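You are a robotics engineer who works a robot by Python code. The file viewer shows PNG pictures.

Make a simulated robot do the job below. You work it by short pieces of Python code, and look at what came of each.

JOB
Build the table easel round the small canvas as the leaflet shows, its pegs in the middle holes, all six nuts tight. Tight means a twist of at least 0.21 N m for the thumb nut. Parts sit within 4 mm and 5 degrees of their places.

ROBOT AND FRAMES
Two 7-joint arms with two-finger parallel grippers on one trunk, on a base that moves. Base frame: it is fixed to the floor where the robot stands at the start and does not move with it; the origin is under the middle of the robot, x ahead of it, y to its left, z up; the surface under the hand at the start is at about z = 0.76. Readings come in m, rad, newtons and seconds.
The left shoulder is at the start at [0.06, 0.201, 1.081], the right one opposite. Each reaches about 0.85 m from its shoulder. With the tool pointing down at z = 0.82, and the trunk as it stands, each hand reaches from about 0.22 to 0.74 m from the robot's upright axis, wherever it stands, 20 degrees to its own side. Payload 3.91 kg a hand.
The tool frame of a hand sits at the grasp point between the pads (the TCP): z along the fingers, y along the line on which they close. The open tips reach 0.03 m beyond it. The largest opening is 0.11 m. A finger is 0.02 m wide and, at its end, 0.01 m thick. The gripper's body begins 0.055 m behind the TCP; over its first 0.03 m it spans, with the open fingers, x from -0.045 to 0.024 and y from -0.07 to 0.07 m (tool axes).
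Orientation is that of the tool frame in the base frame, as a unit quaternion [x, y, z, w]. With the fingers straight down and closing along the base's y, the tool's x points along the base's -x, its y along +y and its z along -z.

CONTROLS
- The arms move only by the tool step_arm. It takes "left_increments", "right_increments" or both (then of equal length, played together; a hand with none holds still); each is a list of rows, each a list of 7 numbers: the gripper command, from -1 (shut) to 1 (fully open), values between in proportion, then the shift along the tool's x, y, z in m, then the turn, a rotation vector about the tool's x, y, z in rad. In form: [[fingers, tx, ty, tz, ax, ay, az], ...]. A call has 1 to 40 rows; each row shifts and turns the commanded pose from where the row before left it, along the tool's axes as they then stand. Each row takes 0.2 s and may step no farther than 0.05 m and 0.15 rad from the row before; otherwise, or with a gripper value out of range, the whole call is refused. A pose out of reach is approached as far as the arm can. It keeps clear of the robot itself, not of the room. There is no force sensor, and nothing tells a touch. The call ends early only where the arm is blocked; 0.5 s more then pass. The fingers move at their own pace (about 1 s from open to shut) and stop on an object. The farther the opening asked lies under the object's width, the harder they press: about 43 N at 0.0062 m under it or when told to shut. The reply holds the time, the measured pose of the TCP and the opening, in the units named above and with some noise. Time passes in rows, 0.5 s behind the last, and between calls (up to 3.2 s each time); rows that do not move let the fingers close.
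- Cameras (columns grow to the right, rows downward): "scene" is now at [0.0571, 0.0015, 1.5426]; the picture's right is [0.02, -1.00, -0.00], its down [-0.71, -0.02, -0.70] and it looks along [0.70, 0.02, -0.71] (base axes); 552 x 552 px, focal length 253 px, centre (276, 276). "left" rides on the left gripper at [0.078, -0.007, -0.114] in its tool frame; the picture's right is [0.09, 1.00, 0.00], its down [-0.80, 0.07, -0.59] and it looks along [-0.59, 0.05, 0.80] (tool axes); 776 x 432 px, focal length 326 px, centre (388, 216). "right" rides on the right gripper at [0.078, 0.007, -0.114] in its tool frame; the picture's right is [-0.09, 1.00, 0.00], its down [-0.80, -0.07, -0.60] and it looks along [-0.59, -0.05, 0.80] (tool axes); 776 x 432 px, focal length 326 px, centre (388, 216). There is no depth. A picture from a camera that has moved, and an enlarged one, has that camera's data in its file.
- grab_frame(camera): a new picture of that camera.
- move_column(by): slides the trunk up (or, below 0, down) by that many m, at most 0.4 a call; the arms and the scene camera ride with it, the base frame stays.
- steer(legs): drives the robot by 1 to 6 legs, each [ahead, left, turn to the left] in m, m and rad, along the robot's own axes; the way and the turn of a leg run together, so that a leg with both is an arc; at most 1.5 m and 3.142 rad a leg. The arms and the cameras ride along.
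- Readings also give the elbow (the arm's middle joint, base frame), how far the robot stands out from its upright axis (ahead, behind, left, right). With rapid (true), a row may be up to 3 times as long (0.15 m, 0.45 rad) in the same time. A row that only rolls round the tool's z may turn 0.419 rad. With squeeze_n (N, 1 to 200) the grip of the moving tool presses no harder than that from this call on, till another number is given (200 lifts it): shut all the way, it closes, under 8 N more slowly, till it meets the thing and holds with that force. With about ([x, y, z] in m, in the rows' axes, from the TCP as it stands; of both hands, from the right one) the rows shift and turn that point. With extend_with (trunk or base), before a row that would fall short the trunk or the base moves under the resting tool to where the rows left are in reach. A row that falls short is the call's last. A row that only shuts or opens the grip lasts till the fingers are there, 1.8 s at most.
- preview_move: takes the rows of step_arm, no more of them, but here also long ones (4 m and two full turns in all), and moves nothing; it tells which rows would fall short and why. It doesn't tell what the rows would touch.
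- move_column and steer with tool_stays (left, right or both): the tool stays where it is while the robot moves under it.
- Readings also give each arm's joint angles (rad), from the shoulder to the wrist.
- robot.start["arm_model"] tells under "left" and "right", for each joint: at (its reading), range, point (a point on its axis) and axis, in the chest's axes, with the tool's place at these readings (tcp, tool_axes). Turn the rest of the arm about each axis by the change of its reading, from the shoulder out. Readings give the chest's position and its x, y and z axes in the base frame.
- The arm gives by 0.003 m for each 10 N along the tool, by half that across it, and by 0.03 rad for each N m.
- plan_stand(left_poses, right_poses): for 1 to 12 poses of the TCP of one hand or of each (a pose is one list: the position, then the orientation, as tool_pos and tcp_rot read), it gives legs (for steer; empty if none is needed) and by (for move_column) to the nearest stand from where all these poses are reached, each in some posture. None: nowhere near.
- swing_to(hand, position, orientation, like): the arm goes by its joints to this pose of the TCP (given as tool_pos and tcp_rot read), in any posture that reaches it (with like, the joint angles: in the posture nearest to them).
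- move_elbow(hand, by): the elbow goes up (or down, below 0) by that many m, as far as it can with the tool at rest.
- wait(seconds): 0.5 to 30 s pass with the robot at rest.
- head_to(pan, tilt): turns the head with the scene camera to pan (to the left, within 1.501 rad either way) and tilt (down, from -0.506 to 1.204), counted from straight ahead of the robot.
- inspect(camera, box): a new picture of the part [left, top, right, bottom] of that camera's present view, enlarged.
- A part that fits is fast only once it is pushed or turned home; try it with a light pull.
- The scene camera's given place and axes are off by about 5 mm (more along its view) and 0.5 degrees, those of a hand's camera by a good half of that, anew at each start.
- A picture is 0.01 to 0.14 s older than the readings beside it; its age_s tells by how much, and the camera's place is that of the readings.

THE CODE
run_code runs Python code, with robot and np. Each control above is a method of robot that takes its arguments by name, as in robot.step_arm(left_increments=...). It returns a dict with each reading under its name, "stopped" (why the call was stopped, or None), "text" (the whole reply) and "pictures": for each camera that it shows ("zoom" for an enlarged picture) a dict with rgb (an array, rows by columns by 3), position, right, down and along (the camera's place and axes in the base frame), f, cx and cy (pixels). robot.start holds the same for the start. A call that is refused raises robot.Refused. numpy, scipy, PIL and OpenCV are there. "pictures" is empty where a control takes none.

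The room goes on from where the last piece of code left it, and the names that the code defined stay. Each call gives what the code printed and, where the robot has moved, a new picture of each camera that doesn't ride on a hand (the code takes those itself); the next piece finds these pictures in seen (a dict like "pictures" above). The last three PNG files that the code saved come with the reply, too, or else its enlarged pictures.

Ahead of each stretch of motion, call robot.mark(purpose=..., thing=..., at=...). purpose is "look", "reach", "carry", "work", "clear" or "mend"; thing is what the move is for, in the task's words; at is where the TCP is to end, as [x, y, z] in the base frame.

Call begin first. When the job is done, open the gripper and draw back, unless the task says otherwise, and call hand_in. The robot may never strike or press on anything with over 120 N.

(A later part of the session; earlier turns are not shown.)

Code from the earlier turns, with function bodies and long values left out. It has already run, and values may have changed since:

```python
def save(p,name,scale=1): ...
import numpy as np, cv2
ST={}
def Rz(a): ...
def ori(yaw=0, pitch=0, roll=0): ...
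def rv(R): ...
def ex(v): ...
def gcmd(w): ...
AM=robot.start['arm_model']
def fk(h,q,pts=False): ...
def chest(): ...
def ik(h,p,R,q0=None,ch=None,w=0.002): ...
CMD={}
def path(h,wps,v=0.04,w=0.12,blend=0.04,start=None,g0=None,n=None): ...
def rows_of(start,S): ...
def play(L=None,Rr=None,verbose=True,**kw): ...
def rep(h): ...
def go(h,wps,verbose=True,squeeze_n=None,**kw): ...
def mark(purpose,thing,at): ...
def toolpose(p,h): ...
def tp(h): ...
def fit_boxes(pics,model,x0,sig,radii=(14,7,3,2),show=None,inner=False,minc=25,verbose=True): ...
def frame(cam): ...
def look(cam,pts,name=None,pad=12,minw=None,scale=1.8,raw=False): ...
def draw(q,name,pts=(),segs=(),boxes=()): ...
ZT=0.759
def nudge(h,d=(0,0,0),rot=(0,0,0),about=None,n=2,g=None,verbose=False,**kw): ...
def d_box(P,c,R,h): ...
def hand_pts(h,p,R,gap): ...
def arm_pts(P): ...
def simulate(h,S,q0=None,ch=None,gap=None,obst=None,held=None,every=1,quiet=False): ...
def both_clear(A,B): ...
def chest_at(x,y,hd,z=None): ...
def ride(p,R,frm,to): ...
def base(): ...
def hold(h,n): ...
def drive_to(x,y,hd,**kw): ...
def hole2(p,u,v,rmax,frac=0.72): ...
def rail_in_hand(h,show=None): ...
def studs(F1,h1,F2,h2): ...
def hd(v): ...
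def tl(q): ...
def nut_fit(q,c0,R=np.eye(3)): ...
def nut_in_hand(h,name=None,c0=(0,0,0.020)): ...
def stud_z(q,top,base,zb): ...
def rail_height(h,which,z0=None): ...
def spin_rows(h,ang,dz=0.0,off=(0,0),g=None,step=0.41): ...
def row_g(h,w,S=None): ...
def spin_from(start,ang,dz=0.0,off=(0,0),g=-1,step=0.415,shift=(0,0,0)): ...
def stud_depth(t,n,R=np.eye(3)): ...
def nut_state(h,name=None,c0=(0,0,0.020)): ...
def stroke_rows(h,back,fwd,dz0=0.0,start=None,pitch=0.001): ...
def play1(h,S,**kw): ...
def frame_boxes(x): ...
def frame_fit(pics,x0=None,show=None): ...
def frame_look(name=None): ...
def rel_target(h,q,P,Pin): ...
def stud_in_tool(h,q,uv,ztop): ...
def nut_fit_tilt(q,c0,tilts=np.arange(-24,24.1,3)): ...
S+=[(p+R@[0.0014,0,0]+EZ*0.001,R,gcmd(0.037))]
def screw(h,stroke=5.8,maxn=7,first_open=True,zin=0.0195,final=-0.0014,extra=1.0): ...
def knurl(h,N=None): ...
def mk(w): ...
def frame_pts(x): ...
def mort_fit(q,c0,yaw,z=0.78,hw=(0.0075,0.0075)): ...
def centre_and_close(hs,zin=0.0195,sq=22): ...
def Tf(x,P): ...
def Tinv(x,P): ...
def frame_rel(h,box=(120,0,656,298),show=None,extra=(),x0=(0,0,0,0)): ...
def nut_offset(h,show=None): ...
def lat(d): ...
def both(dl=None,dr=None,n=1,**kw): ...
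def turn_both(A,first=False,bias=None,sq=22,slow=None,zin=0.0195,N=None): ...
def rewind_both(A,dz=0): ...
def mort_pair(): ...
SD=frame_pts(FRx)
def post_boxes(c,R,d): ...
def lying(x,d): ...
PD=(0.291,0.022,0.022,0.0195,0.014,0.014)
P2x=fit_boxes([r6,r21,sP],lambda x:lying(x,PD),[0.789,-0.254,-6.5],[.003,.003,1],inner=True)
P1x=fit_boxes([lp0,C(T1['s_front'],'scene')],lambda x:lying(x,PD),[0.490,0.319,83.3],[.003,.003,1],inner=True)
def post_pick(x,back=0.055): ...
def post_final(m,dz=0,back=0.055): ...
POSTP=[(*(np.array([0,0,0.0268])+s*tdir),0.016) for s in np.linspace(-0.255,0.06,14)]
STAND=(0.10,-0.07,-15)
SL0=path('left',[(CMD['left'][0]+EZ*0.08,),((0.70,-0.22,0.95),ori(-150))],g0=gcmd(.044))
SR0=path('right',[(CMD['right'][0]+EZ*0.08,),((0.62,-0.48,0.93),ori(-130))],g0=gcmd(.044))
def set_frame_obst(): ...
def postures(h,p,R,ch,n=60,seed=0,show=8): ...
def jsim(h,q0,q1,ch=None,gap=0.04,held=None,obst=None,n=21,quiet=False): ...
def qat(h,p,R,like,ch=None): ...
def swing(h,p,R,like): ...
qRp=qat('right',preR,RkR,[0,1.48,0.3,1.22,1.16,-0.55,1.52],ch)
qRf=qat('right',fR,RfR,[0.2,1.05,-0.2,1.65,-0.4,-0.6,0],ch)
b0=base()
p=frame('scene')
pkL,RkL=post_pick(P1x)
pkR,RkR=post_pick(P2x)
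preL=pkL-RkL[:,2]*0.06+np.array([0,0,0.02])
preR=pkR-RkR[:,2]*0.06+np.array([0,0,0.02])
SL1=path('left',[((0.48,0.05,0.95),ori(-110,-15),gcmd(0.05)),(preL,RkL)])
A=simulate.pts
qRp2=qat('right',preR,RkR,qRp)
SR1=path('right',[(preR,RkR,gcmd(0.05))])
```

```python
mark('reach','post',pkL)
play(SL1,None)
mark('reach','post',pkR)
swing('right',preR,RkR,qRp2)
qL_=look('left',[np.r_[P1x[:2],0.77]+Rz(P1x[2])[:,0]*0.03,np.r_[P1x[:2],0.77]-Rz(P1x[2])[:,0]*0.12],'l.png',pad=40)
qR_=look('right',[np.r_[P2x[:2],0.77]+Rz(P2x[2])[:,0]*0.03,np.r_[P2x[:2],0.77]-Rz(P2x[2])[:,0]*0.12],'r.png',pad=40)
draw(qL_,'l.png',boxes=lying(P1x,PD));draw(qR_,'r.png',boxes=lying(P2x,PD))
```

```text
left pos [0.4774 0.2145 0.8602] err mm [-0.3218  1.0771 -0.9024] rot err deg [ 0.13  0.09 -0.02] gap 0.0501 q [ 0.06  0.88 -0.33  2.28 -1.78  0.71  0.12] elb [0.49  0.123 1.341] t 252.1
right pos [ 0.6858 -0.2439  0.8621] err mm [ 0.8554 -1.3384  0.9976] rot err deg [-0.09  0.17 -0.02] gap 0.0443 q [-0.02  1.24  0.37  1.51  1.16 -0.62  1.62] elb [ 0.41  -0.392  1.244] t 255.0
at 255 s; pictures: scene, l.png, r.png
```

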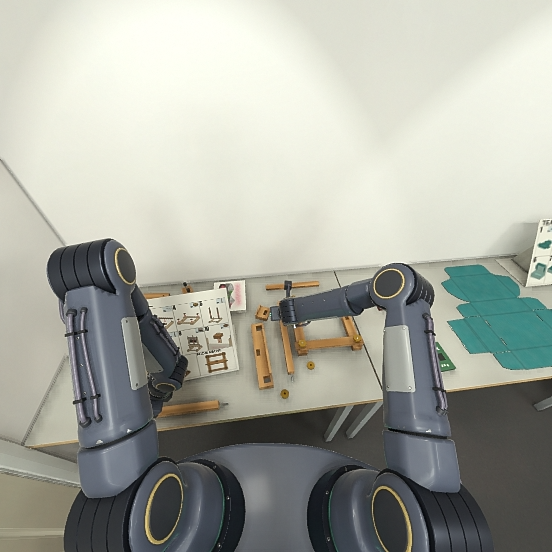

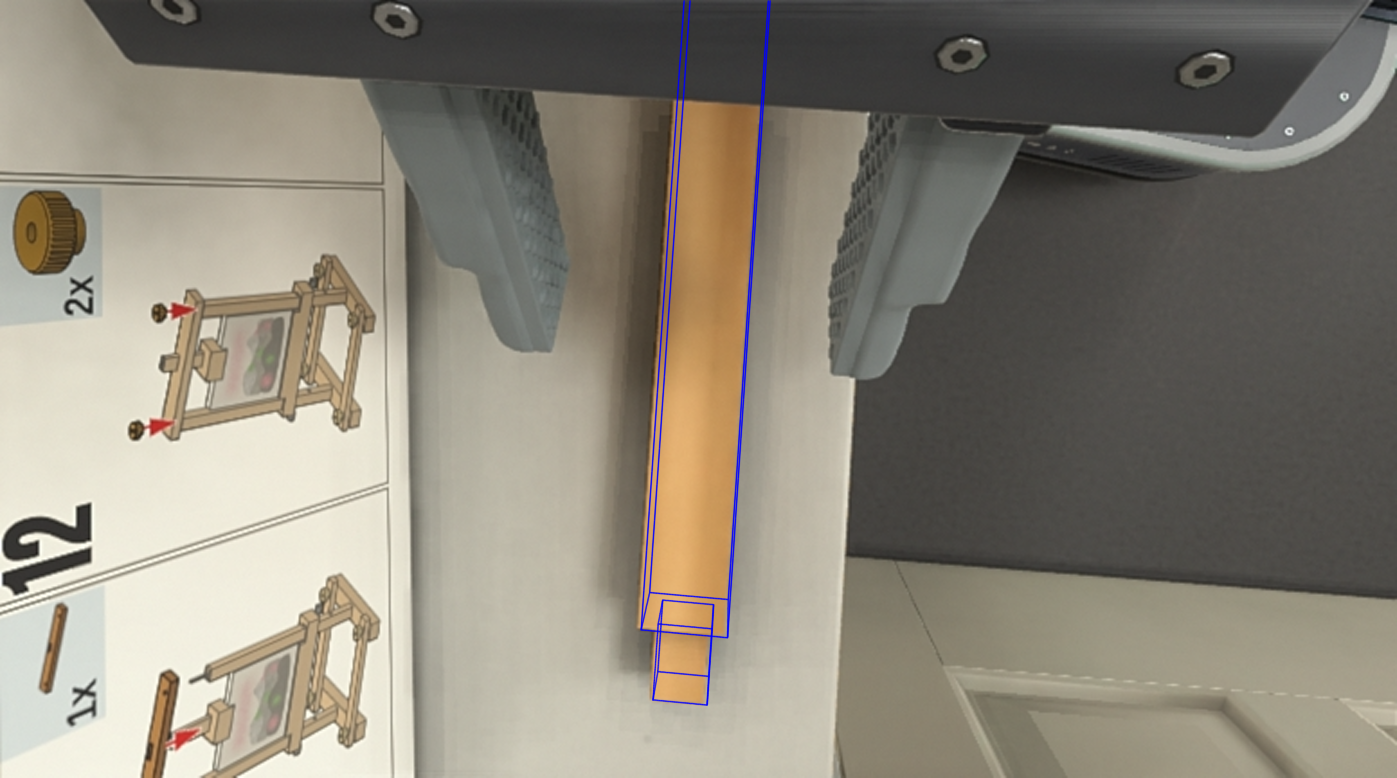

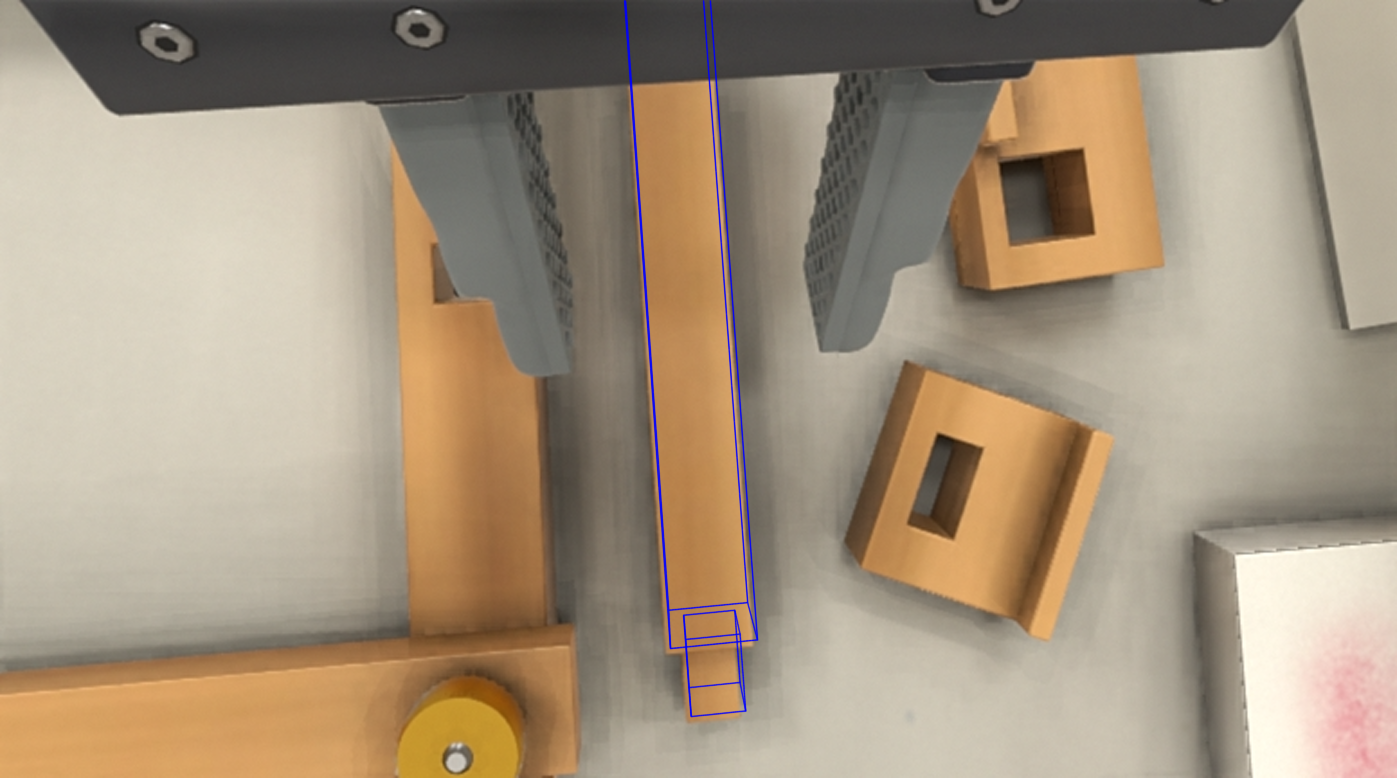

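```python
def short(bx,L=0.13):
    (c,R,d),t=bx; sh=c+R[:,0]*d[0]/2
    return [(sh-R[:,0]*L/2,R,(L,d[1],d[2])),t]
P1n=fit_boxes([qL_],lambda x:lying(x,PD),P1x,[0.003,0.003,1.5],show='a.png');P2n=fit_boxes([qR_],lambda x:lying(x,PD),P2x,[0.003,0.003,1.5],show='b.png')
print(P1n,P2n)
for h,q in(('left',qL_),('right',qR_)):
    a,A=toolpose(q['raw'],h);print(h,(a-CMD[h][0])*1000,np.degrees(rv(A@CMD[h][1].T)).round(2))
pkL,RkL=post_pick(P1n);pkR,RkR=post_pick(P2n)
SL=path('left',[(pkL-RkL[:,2]*0.02+[0,0,0.005],RkL,gcmd(0.04)),(pkL,RkL,None,0.015)],blend=0.02);simulate('left',SL)
SR=path('right',[(pkR-RkR[:,2]*0.02+[0,0,0.005],RkR,gcmd(0.034)),(pkR,RkR,None,0.015)],blend=0.02);simulate('right',SR)
```

```text
fit n [116] med px [0.21]
fit n [124] med px [0.09]
[ 0.4909  0.3173 83.2774] [ 0.7904 -0.2551 -6.4162]
left [ 0.8025  1.0344 -0.3023] [ 0.03  0.02 -0.14]
right [-0.4306 -1.6371 -0.3162] [-0.06  0.22 -0.1 ]
left n 4 ik err 0.0 q end [ 0.22  1.08 -0.34  2.14 -2.01  0.7   0.28] min margin [2.03 0.97 2.23 0.41 0.85 1.31 2.72] elb [0.526 0.145 1.266] | near: {'hand-table': (5, 3)}
right n 4 ik err 0.0 q end [-0.01  1.46  0.33  1.25  1.15 -0.54  1.56] min margin [2.24 0.6  2.21 1.21 1.71 1.41 1.38] elb [ 0.432 -0.376  1.178] | near: {'hand-table': (5, 3), 'hand-fr1': (11, 3), 'hand-fr2': (39, 3)}
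at 255 s; pictures: a.png, b.png
```

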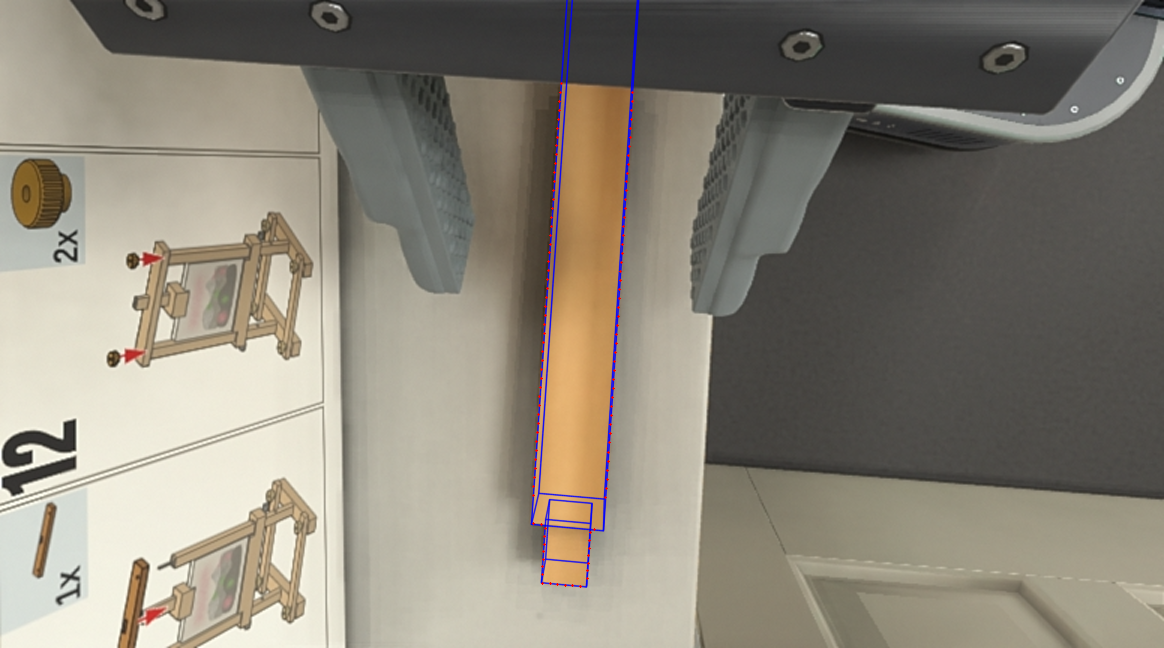

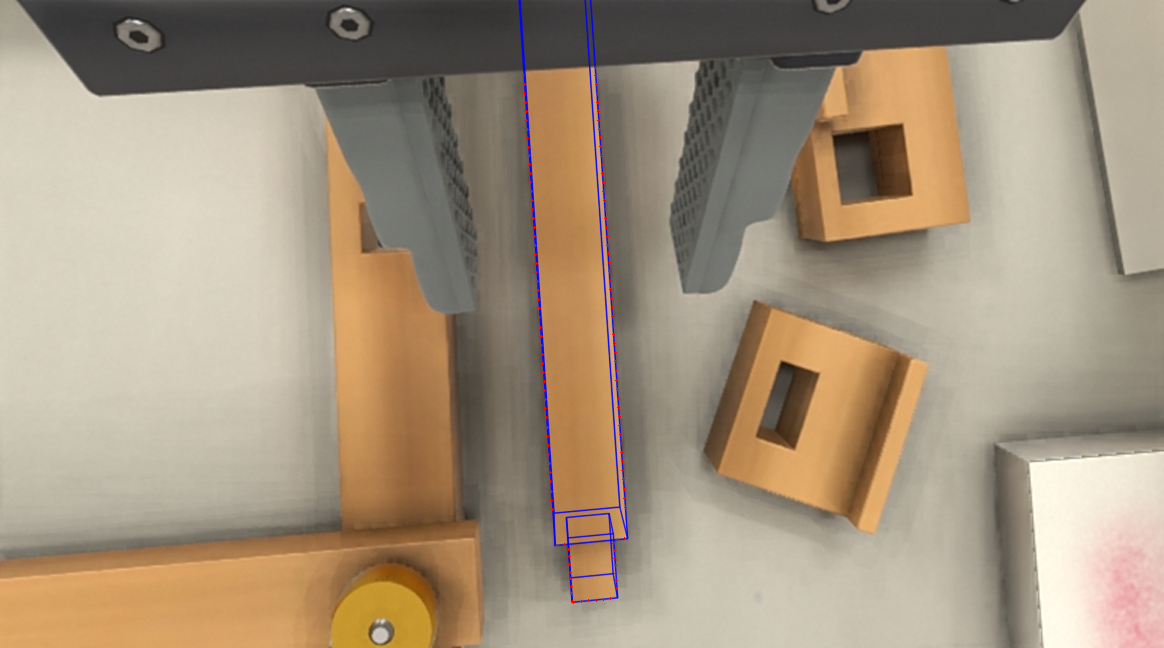

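```python
oL=CMD['left'][0]-toolpose(qL_['raw'],'left')[0];oR=CMD['right'][0]-toolpose(qR_['raw'],'right')[0]
SL=path('left',[(pkL+oL-RkL[:,2]*0.02+[0,0,0.005],RkL,gcmd(0.04)),(pkL+oL,RkL,None,0.015)],blend=0.02)
SR=path('right',[(pkR+oR-RkR[:,2]*0.02+[0,0,0.005],RkR,gcmd(0.034)),(pkR+oR,RkR,None,0.015)],blend=0.02)
mark('reach','posts',pkR)
play(SL,SR)
qL_=look('left',[np.r_[P1x[:2],0.77]+Rz(P1x[2])[:,0]*0.03,np.r_[P1x[:2],0.77]-Rz(P1x[2])[:,0]*0.10],'l.png',pad=40)
qR_=look('right',[np.r_[P2x[:2],0.77]+Rz(P2x[2])[:,0]*0.03,np.r_[P2x[:2],0.77]-Rz(P2x[2])[:,0]*0.10],'r.png',pad=40)
P1m=fit_boxes([qL_],lambda x:lying(x,PD),P1n,[0.003,0.003,1.5],show='a.png');P2m=fit_boxes([qR_],lambda x:lying(x,PD),P2n,[0.003,0.003,1.5],show='b.png')
for h,q,P in(('left',qL_,P1m),('right',qR_,P2m)):
    a,A=toolpose(q['raw'],h);G=np.r_[P[:2],ZT+0.011]-0.055*Rz(P[2])[:,0];print(h,'axis point in tool',(A.T@(G-a)).round(4),'axis',(A.T@Rz(P[2])[:,0]).round(4))
```

```text
left pos [0.4809 0.2468 0.7923] err mm [-0.9732  0.4505  0.0445] rot err deg [ 0.05  0.06 -0.23] gap 0.0403 q [ 0.22  1.09 -0.35  2.15 -2.03  0.7   0.3 ] elb [0.526 0.142 1.269] t 256.2
right pos [ 0.7201 -0.2456  0.791 ] err mm [-0.8341  0.033  -1.2694] rot err deg [-0.16  0.28  0.11] gap 0.0344 q [-0.02  1.45  0.33  1.25  1.16 -0.55  1.56] elb [ 0.43  -0.376  1.18 ] t 256.2
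fit n [112] med px [0.24]
fit n [116] med px [0.24]
left axis point in tool [ 0.0003 -0.0006  0.0271] axis [ 0.8199 -0.0025  0.5726]
right axis point in tool [ 0.0011 -0.0005  0.0284] axis [0.8211 0.0034 0.5707]
at 256 s; pictures: scene, r.png, a.png, b.png
```

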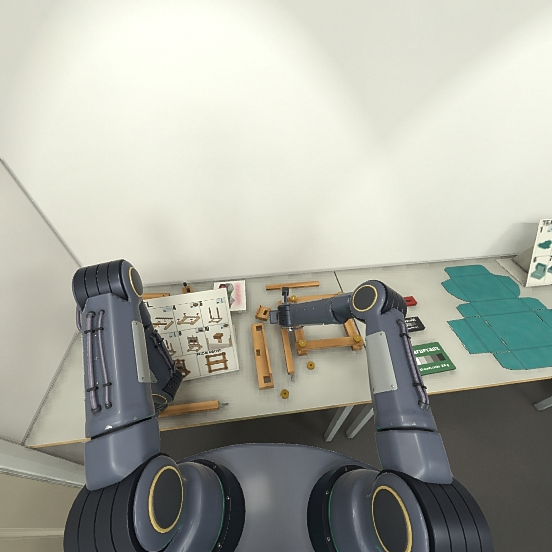

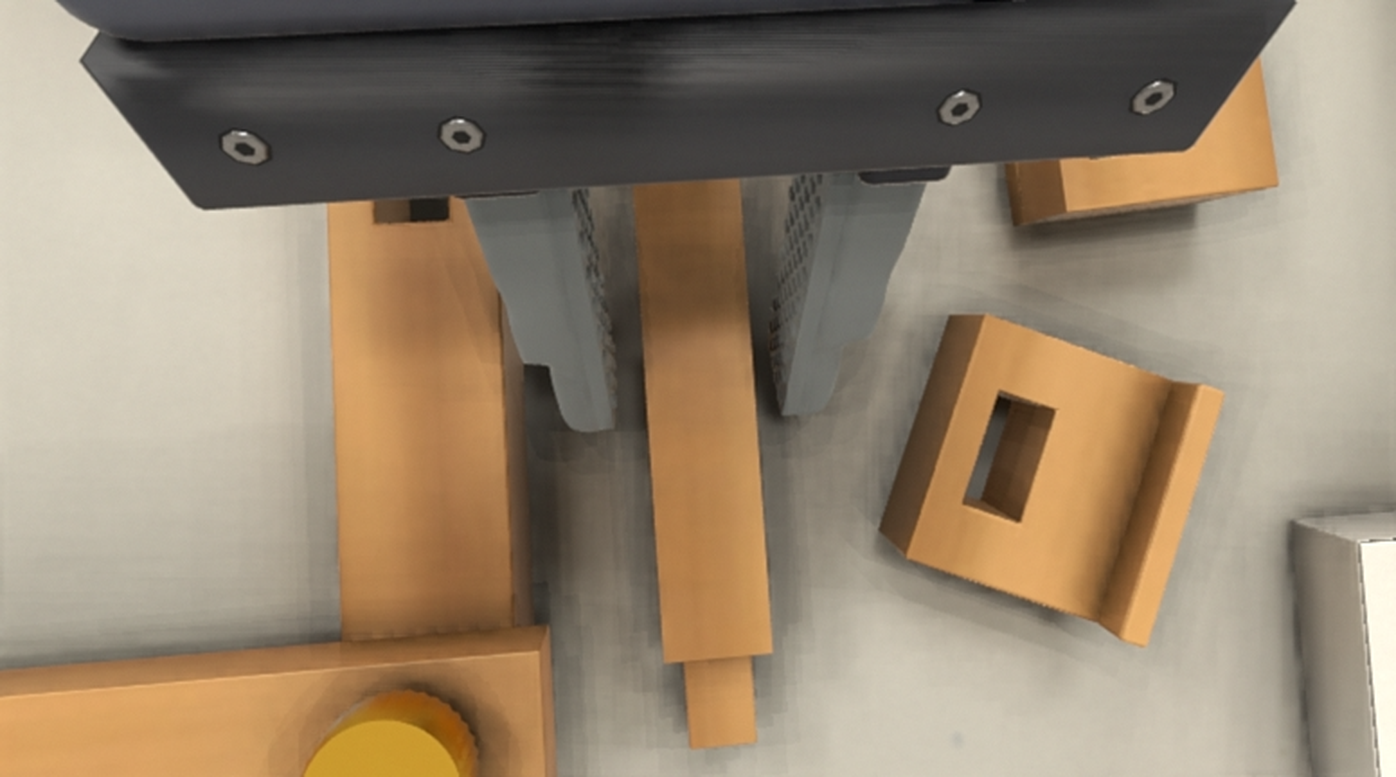

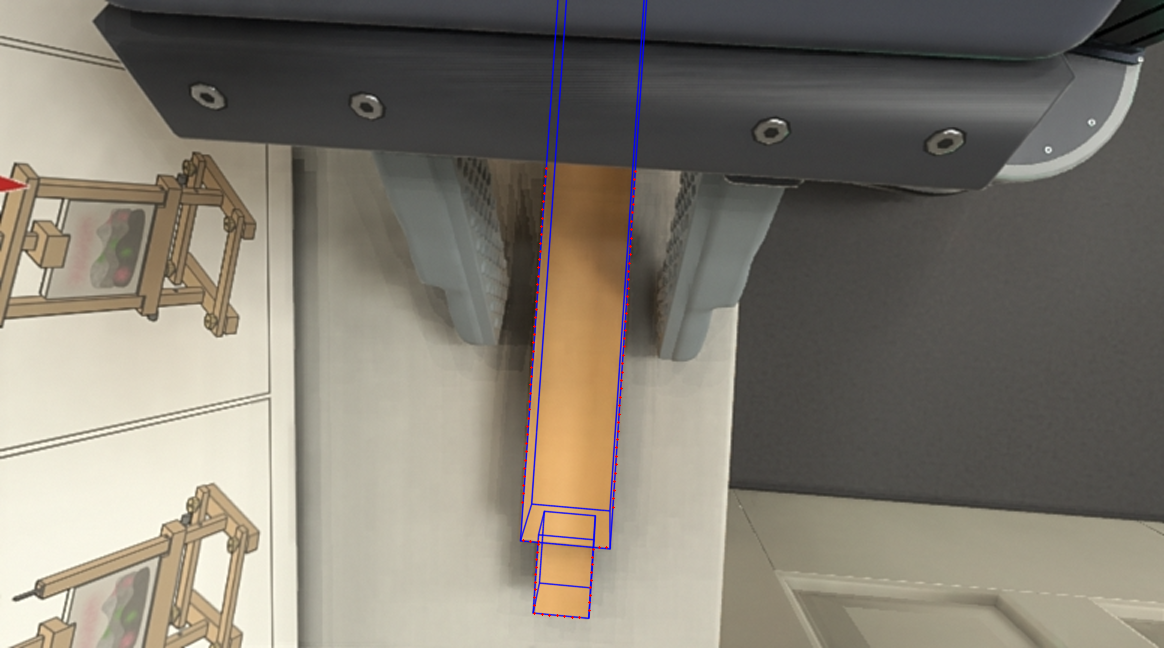

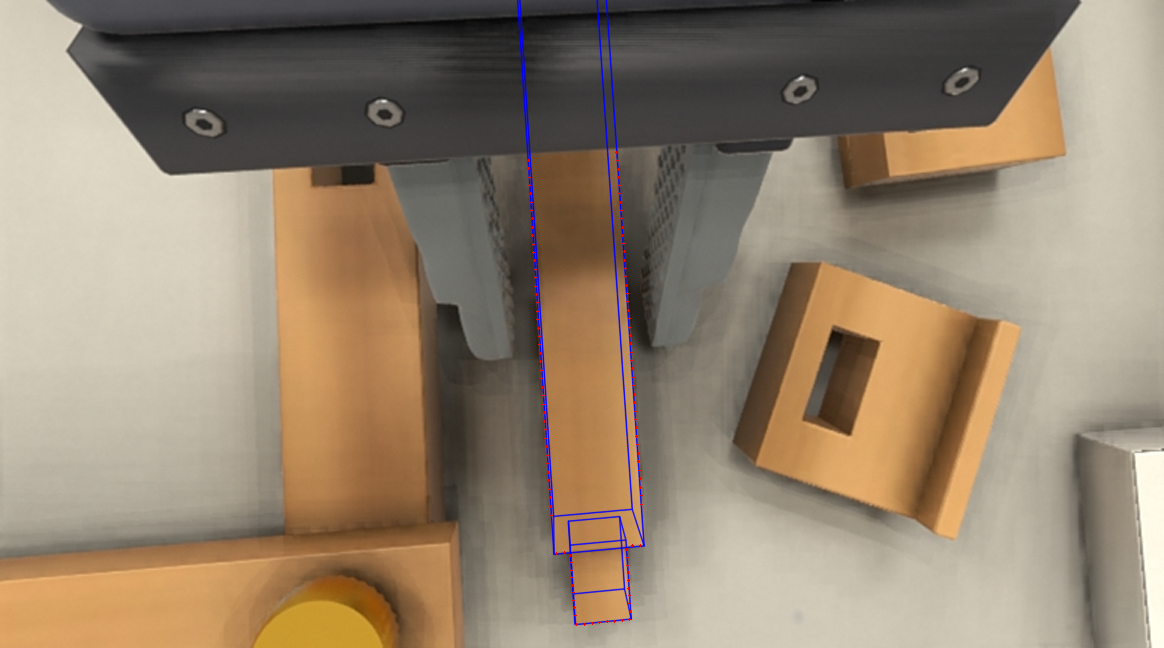

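```python
play(row_g('left',0),row_g('right',0),squeeze_n=43)
PIN={};PREF={}
def post_pts(h):
    a,A=tp(h);ax=np.array([0.819,0,0.574]);G=np.array([0,0,0.027]);return [a+A@(G+ax*0.085),a+A@(G-ax*0.045)]
for h,P in(('left',P1m),('right',P2m)):
    q=look(h,post_pts(h),None,pad=20);PREF[h]=q
    x=fit_boxes([q],lambda x:lying(x,PD),P,[0.003,0.003,1.5],show=h[0]+'.png')
    a,A=toolpose(q['raw'],h);PIN[h]=(A.T@(np.r_[x[:2],ZT+0.011]-a),A.T@Rz(x[2]));print(h,x,PIN[h][0].round(4),PIN[h][1][:,0].round(4))
```

```text
left pos [0.4807 0.247  0.7924] err mm [-1.1732  0.6505  0.1445] rot err deg [ 0.06  0.22 -0.18] gap 0.0217 q [ 0.22  1.09 -0.35  2.15 -2.03  0.7   0.29] elb [0.524 0.143 1.262] t 257.2
right pos [ 0.72   -0.2459  0.7912] err mm [-0.9341 -0.267  -1.0694] rot err deg [-0.16  0.28  0.11] gap 0.0215 q [-0.02  1.45  0.33  1.25  1.16 -0.55  1.56] elb [ 0.43  -0.376  1.18 ] t 257.2
fit n [112] med px [0.22]
left [ 0.4916  0.317  83.3246] [ 0.0452 -0.      0.0584] [ 0.82   -0.0013  0.5724]
fit n [120] med px [0.24]
right [ 0.7916 -0.254  -6.6086] [0.0459 0.0003 0.0597] [0.8214 0.0058 0.5704]
at 257 s; pictures: scene, l.png, r.png
```

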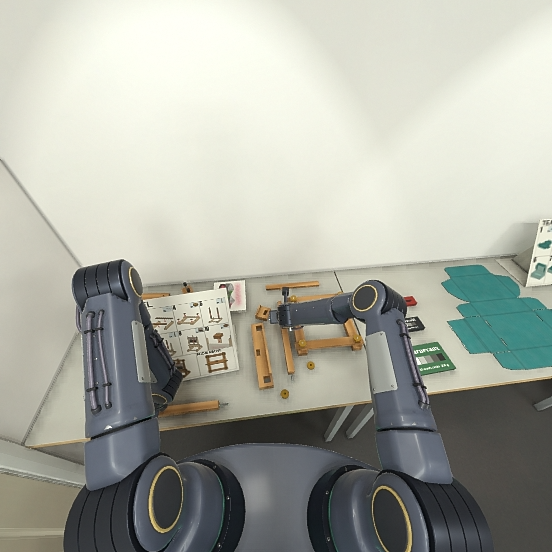

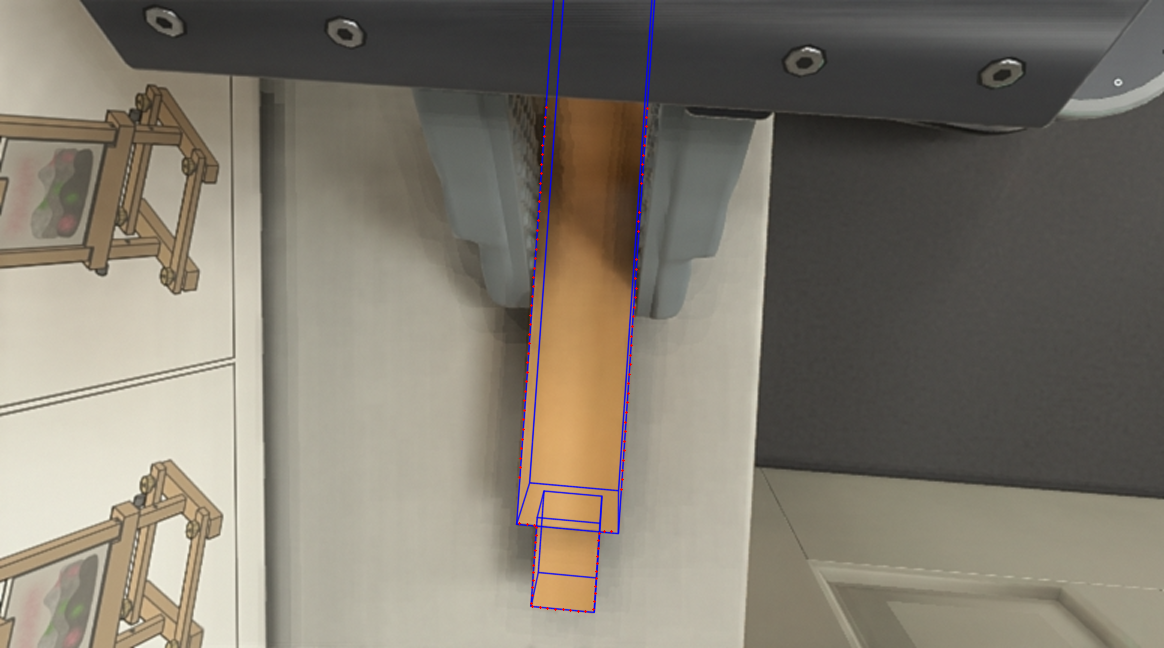

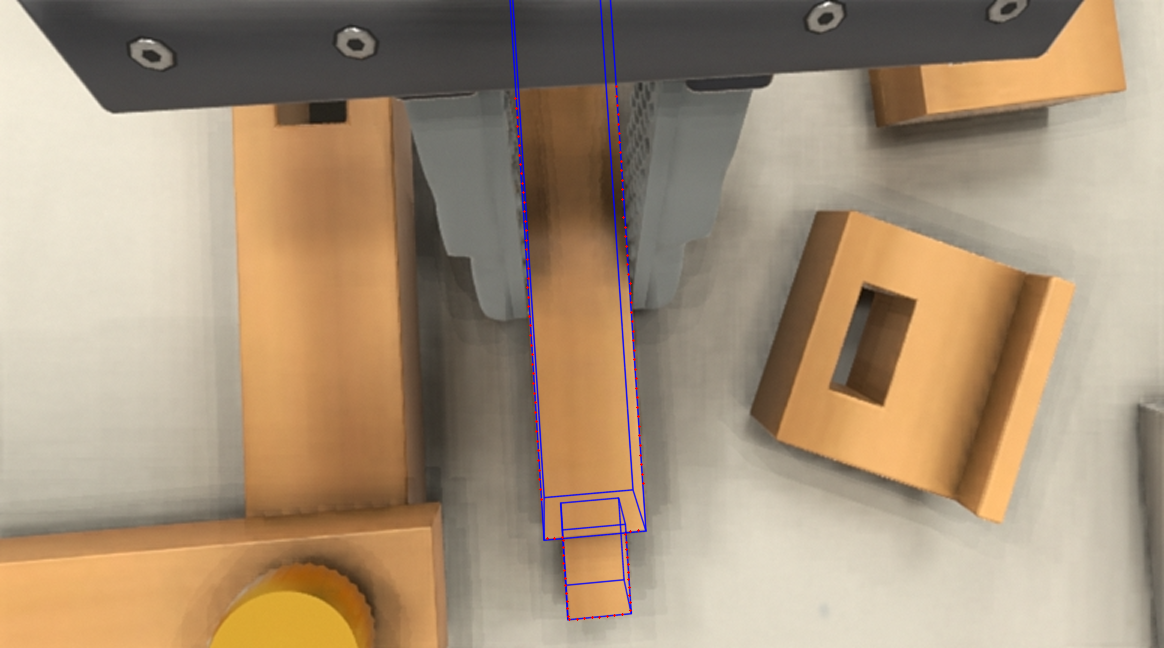

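```python
pf,Rf=post_final(SD['MR'],0.06)
mark('carry','post',post_final(SD['MR'])[0])
go('right',[(CMD['right'][0]+[0,0,0.13],)],v=0.035)
def post_in_hand(h,show=None,x0=None):
    q=look(h,post_pts(h),None,pad=20);t=tl(q);c,R=PIN[h]
    def model(x):
        Q=ex(np.radians([0,x[3],0]))@R@ex(np.radians([0,0,x[4]]));G=np.array([0,0,0.022])
        return post_boxes(G+ex(np.radians([0,x[3],0]))@(c-G)+x[:3],Q,PD)
    x=fit_boxes([t],model,[0,0,0,0,0] if x0 is None else x0,[0.002,0.0005,0.002,5,0.5],show=show);print(h,'slip mm',(x[:3]*1000).round(2),'deg',x[3:].round(2));return x,model,q
x,m,q=post_in_hand('right','r.png')
qf=qat('right',pf,Rf,qRf);print(qf.round(2));jsim('right',ST['right_joint angles'],qf,gap=0.022,held=POSTP)
save(frame('scene'),'sc.png',2)
```

```text
right pos [ 0.7205 -0.2442  0.9229] err mm [-0.4341  1.433   0.6306] rot err deg [-0.2   0.17  0.22] gap 0.0215 q [-0.05  1.17  0.42  1.4   1.46 -0.64  1.31] elb [ 0.402 -0.389  1.267] t 259.0
fit n [105] med px [0.11]
right slip mm [-0.61 -0.07  0.99] deg [0.53 0.04]
[ 0.16  0.95 -0.19  1.72 -0.44 -0.53 -0.  ]
right swing mid [ 0.722 -0.405  0.936] zmin 0.91 | near: {'held-table': (60, 20), 'held-fr0': (39, 20), 'held-nutRR': (59, 17)}
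at 259 s; pictures: scene, r.png, sc.png
```

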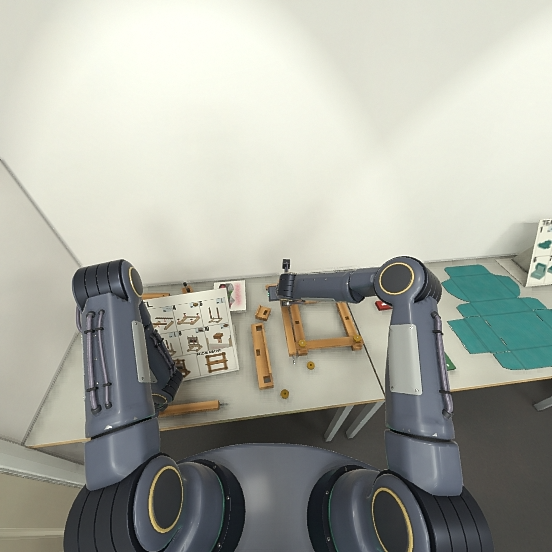

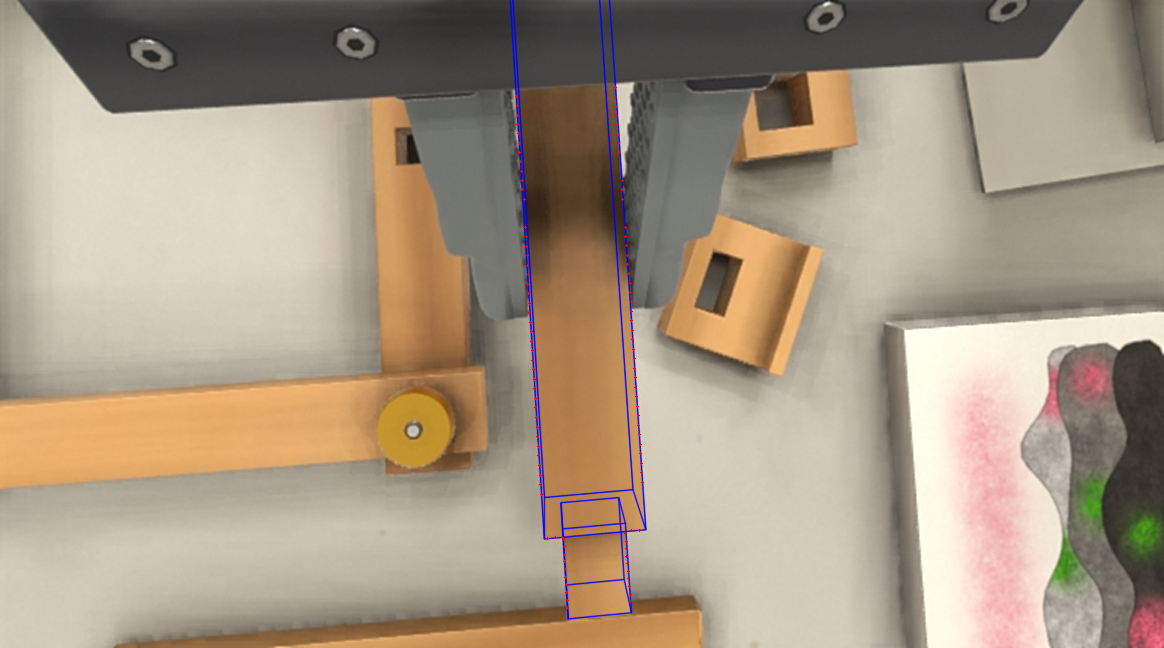

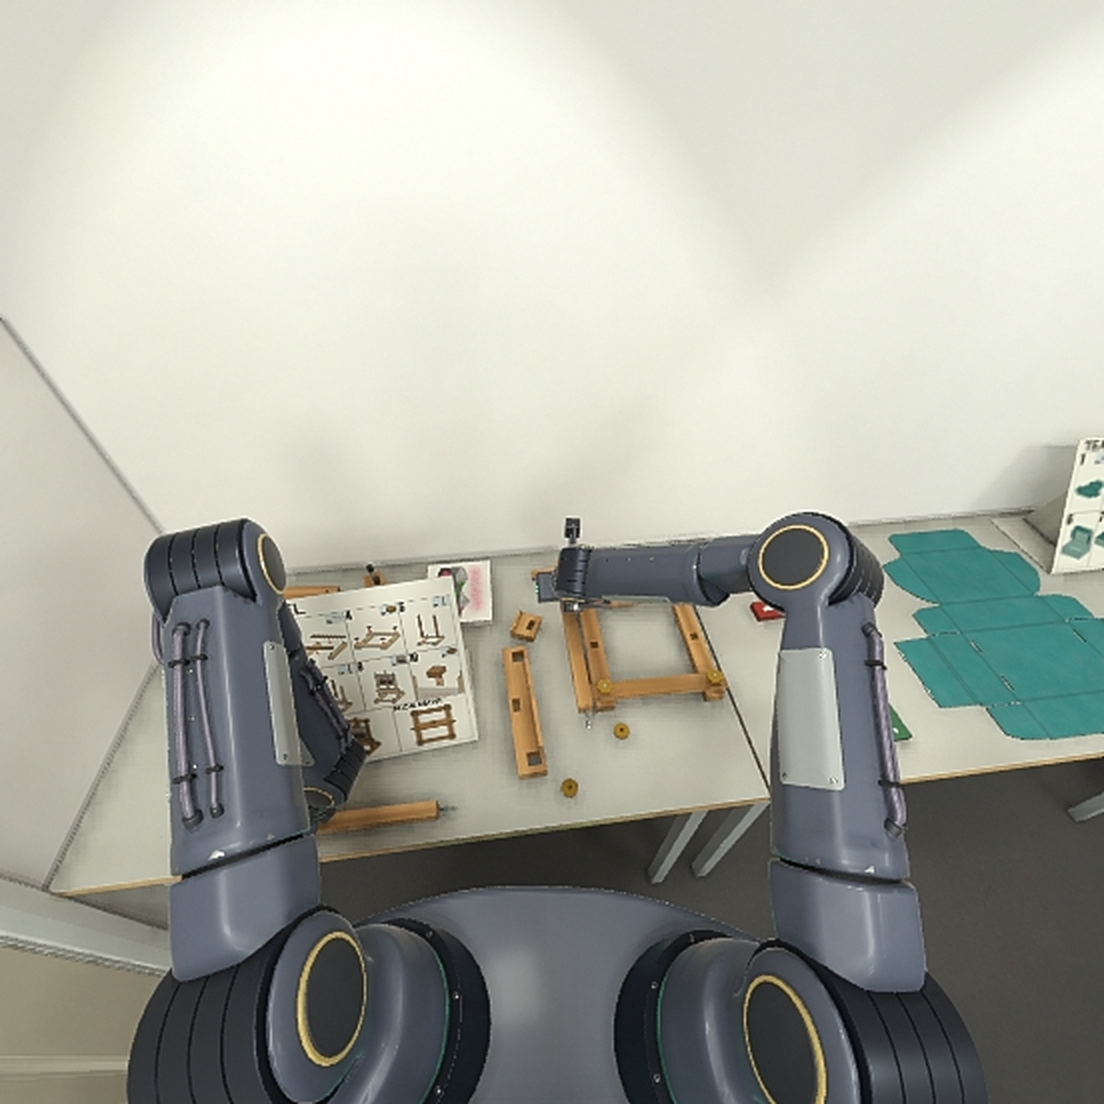

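```python
swing('right',pf,Rf,qf)
S=path('right',[(post_final(SD['MR'],-0.003)[0],)]);simulate('right',S,gap=0.05)
x,m,q=post_in_hand('right','r.png')
qm=look('right',[SD['MR']+[0,0,0.78],SD['MR']+[0,0,0.84]],'a.png',pad=40)
qs=look('scene',[SD['MR']+[0,0,0.76],SD['MR']+[0,0,1.17]],'b.png',pad=15)
```

```text
Traceback (most recent call last):
  File "code100", line 1, in <module>
    swing('right',pf,Rf,qf)
    ~~~~~^^^^^^^^^^^^^^^^^^
  File "code84", line 22, in swing
    r=upd(robot.swing_to(hand=h,position=[float(v) for v in p],orientation=[float(v) for v in quat(R)],like=[float(v) for v in like]))
          ~~~~~~~~~~~~~~^^^^^^^^^^^^^^^^^^^^^^^^^^^^^^^^^^^^^^^^^^^^^^^^^^^^^^^^^^^^^^^^^^^^^^^^^^^^^^^^^^^^^^^^^^^^^^^^^^^^^^^^^^^^^
Refused: it found no way there; nothing moved
at 259 s; pictures: scene
```

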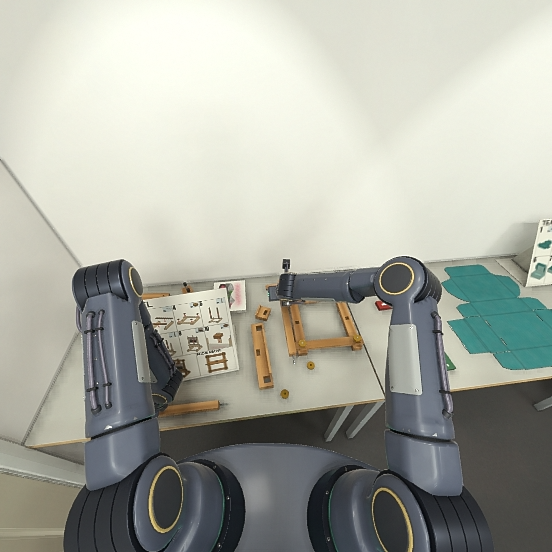

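```python
def self_clear(h,q,held):
    p,R,P=fk(h,q,True);X,r=arm_pts(P);H=np.array(held);Y=p+H[:,:3]@R.T
    return float((np.linalg.norm(X[:,None]-Y[None],axis=2)-r[:,None]-H[None,:,3]).min())
q0=np.array(ST['right_joint angles']);c,Cm=chest()
for t in np.linspace(0,1,11):
    q=q0*(1-t)+qf*t;p,R=fk('right',q);p=Cm@p+c;R=Cm@R;print(round(t,1),p.round(3),'top',(p+R@np.array(POSTP[0][:3])).round(3),'self',round(self_clear('right',q,POSTP),3))
o=postures('right',pf,Rf,None)
print(AM['right']['range'])
for sg in(1,-1):
    p0,R0=CMD['right'];Rm=ori(-7,45)@Rz(sg*90)
    S=path('right',[((p0+pf)/2+[0,0,0.02],Rm),(pf,Rf)],w=0.14);simulate('right',S,held=POSTP,gap=0.022)
    print(sg,robot.preview_move(right_increments=rows_of(CMD['right'],S))['text'])
```

```text
0.0 [ 0.72  -0.243  0.924] top [ 0.482 -0.217  0.902] self 0.122
0.1 [ 0.726 -0.284  0.925] top [ 0.49  -0.311  0.891] self 0.122
0.2 [ 0.73  -0.32   0.928] top [ 0.504 -0.4    0.902] self 0.122
0.3 [ 0.73  -0.352  0.932] top [ 0.525 -0.478  0.931] self 0.122
0.4 [ 0.728 -0.381  0.935] top [ 0.549 -0.538  0.973] self 0.122
0.5 [ 0.722 -0.405  0.936] top [ 0.577 -0.577  1.021] self 0.122
0.6 [ 0.713 -0.427  0.936] top [ 0.604 -0.595  1.07 ] self 0.122
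0.7 [ 0.7   -0.446  0.933] top [ 0.629 -0.591  1.111] self 0.122
0.8 [ 0.684 -0.463  0.928] top [ 0.649 -0.57   1.14 ] self 0.122
0.9 [ 0.663 -0.479  0.92 ] top [ 0.661 -0.537  1.153] self 0.122
1.0 [ 0.639 -0.493  0.91 ] top [ 0.661 -0.496  1.15 ] self 0.122
   [-0.01  0.99 -0.43  1.72 -0.54 -0.61  0.26] elb [ 0.37 -0.41  1.32] margin 0.94 clear 0.179
   [ 0.97  1.28  1.    1.72  0.51 -0.57 -1.85] elb [ 0.21 -0.6   1.14] margin 0.78 clear 0.179
   [-0.28  1.17 -0.84  1.72 -0.61 -0.78  0.68] elb [ 0.41 -0.32  1.3 ] margin 0.89 clear 0.179
   [ 0.85  1.13  0.78  1.72  0.35 -0.49 -1.48] elb [ 0.24 -0.59  1.2 ] margin 0.93 clear 0.179
   [-0.47  1.48 -1.24  1.72 -0.56 -1.01  1.1 ] elb [ 0.43 -0.23  1.22] margin 0.58 clear 0.179
   [ 0.4   0.94  0.14  1.72 -0.24 -0.46 -0.42] elb [ 0.31 -0.51  1.29] margin 0.94 clear 0.179
   [ 0.63  1.    0.46  1.72  0.04 -0.43 -0.92] elb [ 0.27 -0.55  1.26] margin 0.94 clear 0.179
   [-0.52  1.73 -1.48  1.72  2.67  1.15 -1.76] elb [ 0.43 -0.19  1.15] margin 0.2 clear 0.179
[[-2.25147, 2.25147], [-1.46608, 2.05949], [-2.56563, 2.56563], [0.03491, 2.6529], [-2.86234, 2.86234], [-2.00713, 2.00713], [-3.00197, 3.00197]]
right n 25 ik err 0.0 q end [ 0.27  0.94 -0.04  1.72 -0.36 -0.49 -0.18] min margin [1.98 0.89 2.15 0.92 1.41 1.37 1.72] elb [ 0.328 -0.481  1.304] | near: {'held-fr0': (39, 24)}
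1 every row is in reach
right n 25 ik err 0.0529 q end [ 1.1   2.04  1.93  1.56  0.85 -1.01  2.98] min margin [1.15 0.02 0.63 0.93 1.41 0.88 0.02] elb [ 0.191 -0.509  0.906] | near: {'held-fr0': (39, 24)}
-1 every row is in reach
at 259 s; pictures: scene
```

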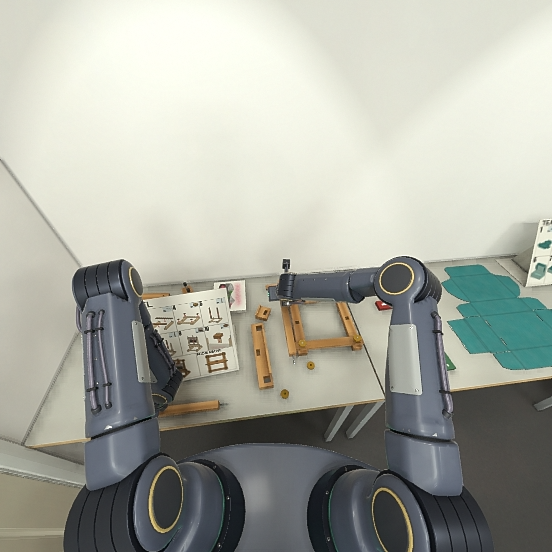

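```python
p0,R0=CMD['right'];Rm=ori(-7,45)@Rz(90)
S=path('right',[((p0+pf)/2+[0,0,0.02],Rm),(pf,Rf)],w=0.14)
q=np.array(ST['right_joint angles']);mn=9
for p_,R_,g_ in S:
    q=ik('right',p_,R_,q)[0];mn=min(mn,self_clear('right',q,POSTP))
print(mn);assert mn>0.06
play(None,S)
S=path('right',[(post_final(SD['MR'],-0.003)[0],)]);simulate('right',S,gap=0.05)
x,m,q=post_in_hand('right','r.png')
qm=look('right',[SD['MR']+[0,0,0.78],SD['MR']+[0,0,0.84]],'a.png',pad=40)
qs=look('scene',[SD['MR']+[0,0,0.76],SD['MR']+[0,0,1.17]],'b.png',pad=15)
```

```text
0.12184033647049942
right pos [ 0.6384 -0.4948  0.9105] err mm [-0.6161 -1.3407  0.1282] rot err deg [ 0.09  0.22 -0.34] gap 0.0215 q [ 0.26  0.93 -0.05  1.72 -0.35 -0.49 -0.18] elb [ 0.327 -0.481  1.309] t 264.4
right n 4 ik err 0.0 q end [ 0.3   1.11 -0.06  1.63 -0.38 -0.58 -0.19] min margin [1.95 0.95 2.51 0.95 2.48 1.43 2.81] elb [ 0.352 -0.49   1.252] | near: {}
fit n [87] med px [0.13]
right slip mm [-0.12 -0.2   2.39] deg [0.33 0.07]
at 264 s; pictures: scene, r.png, a.png, b.png
```

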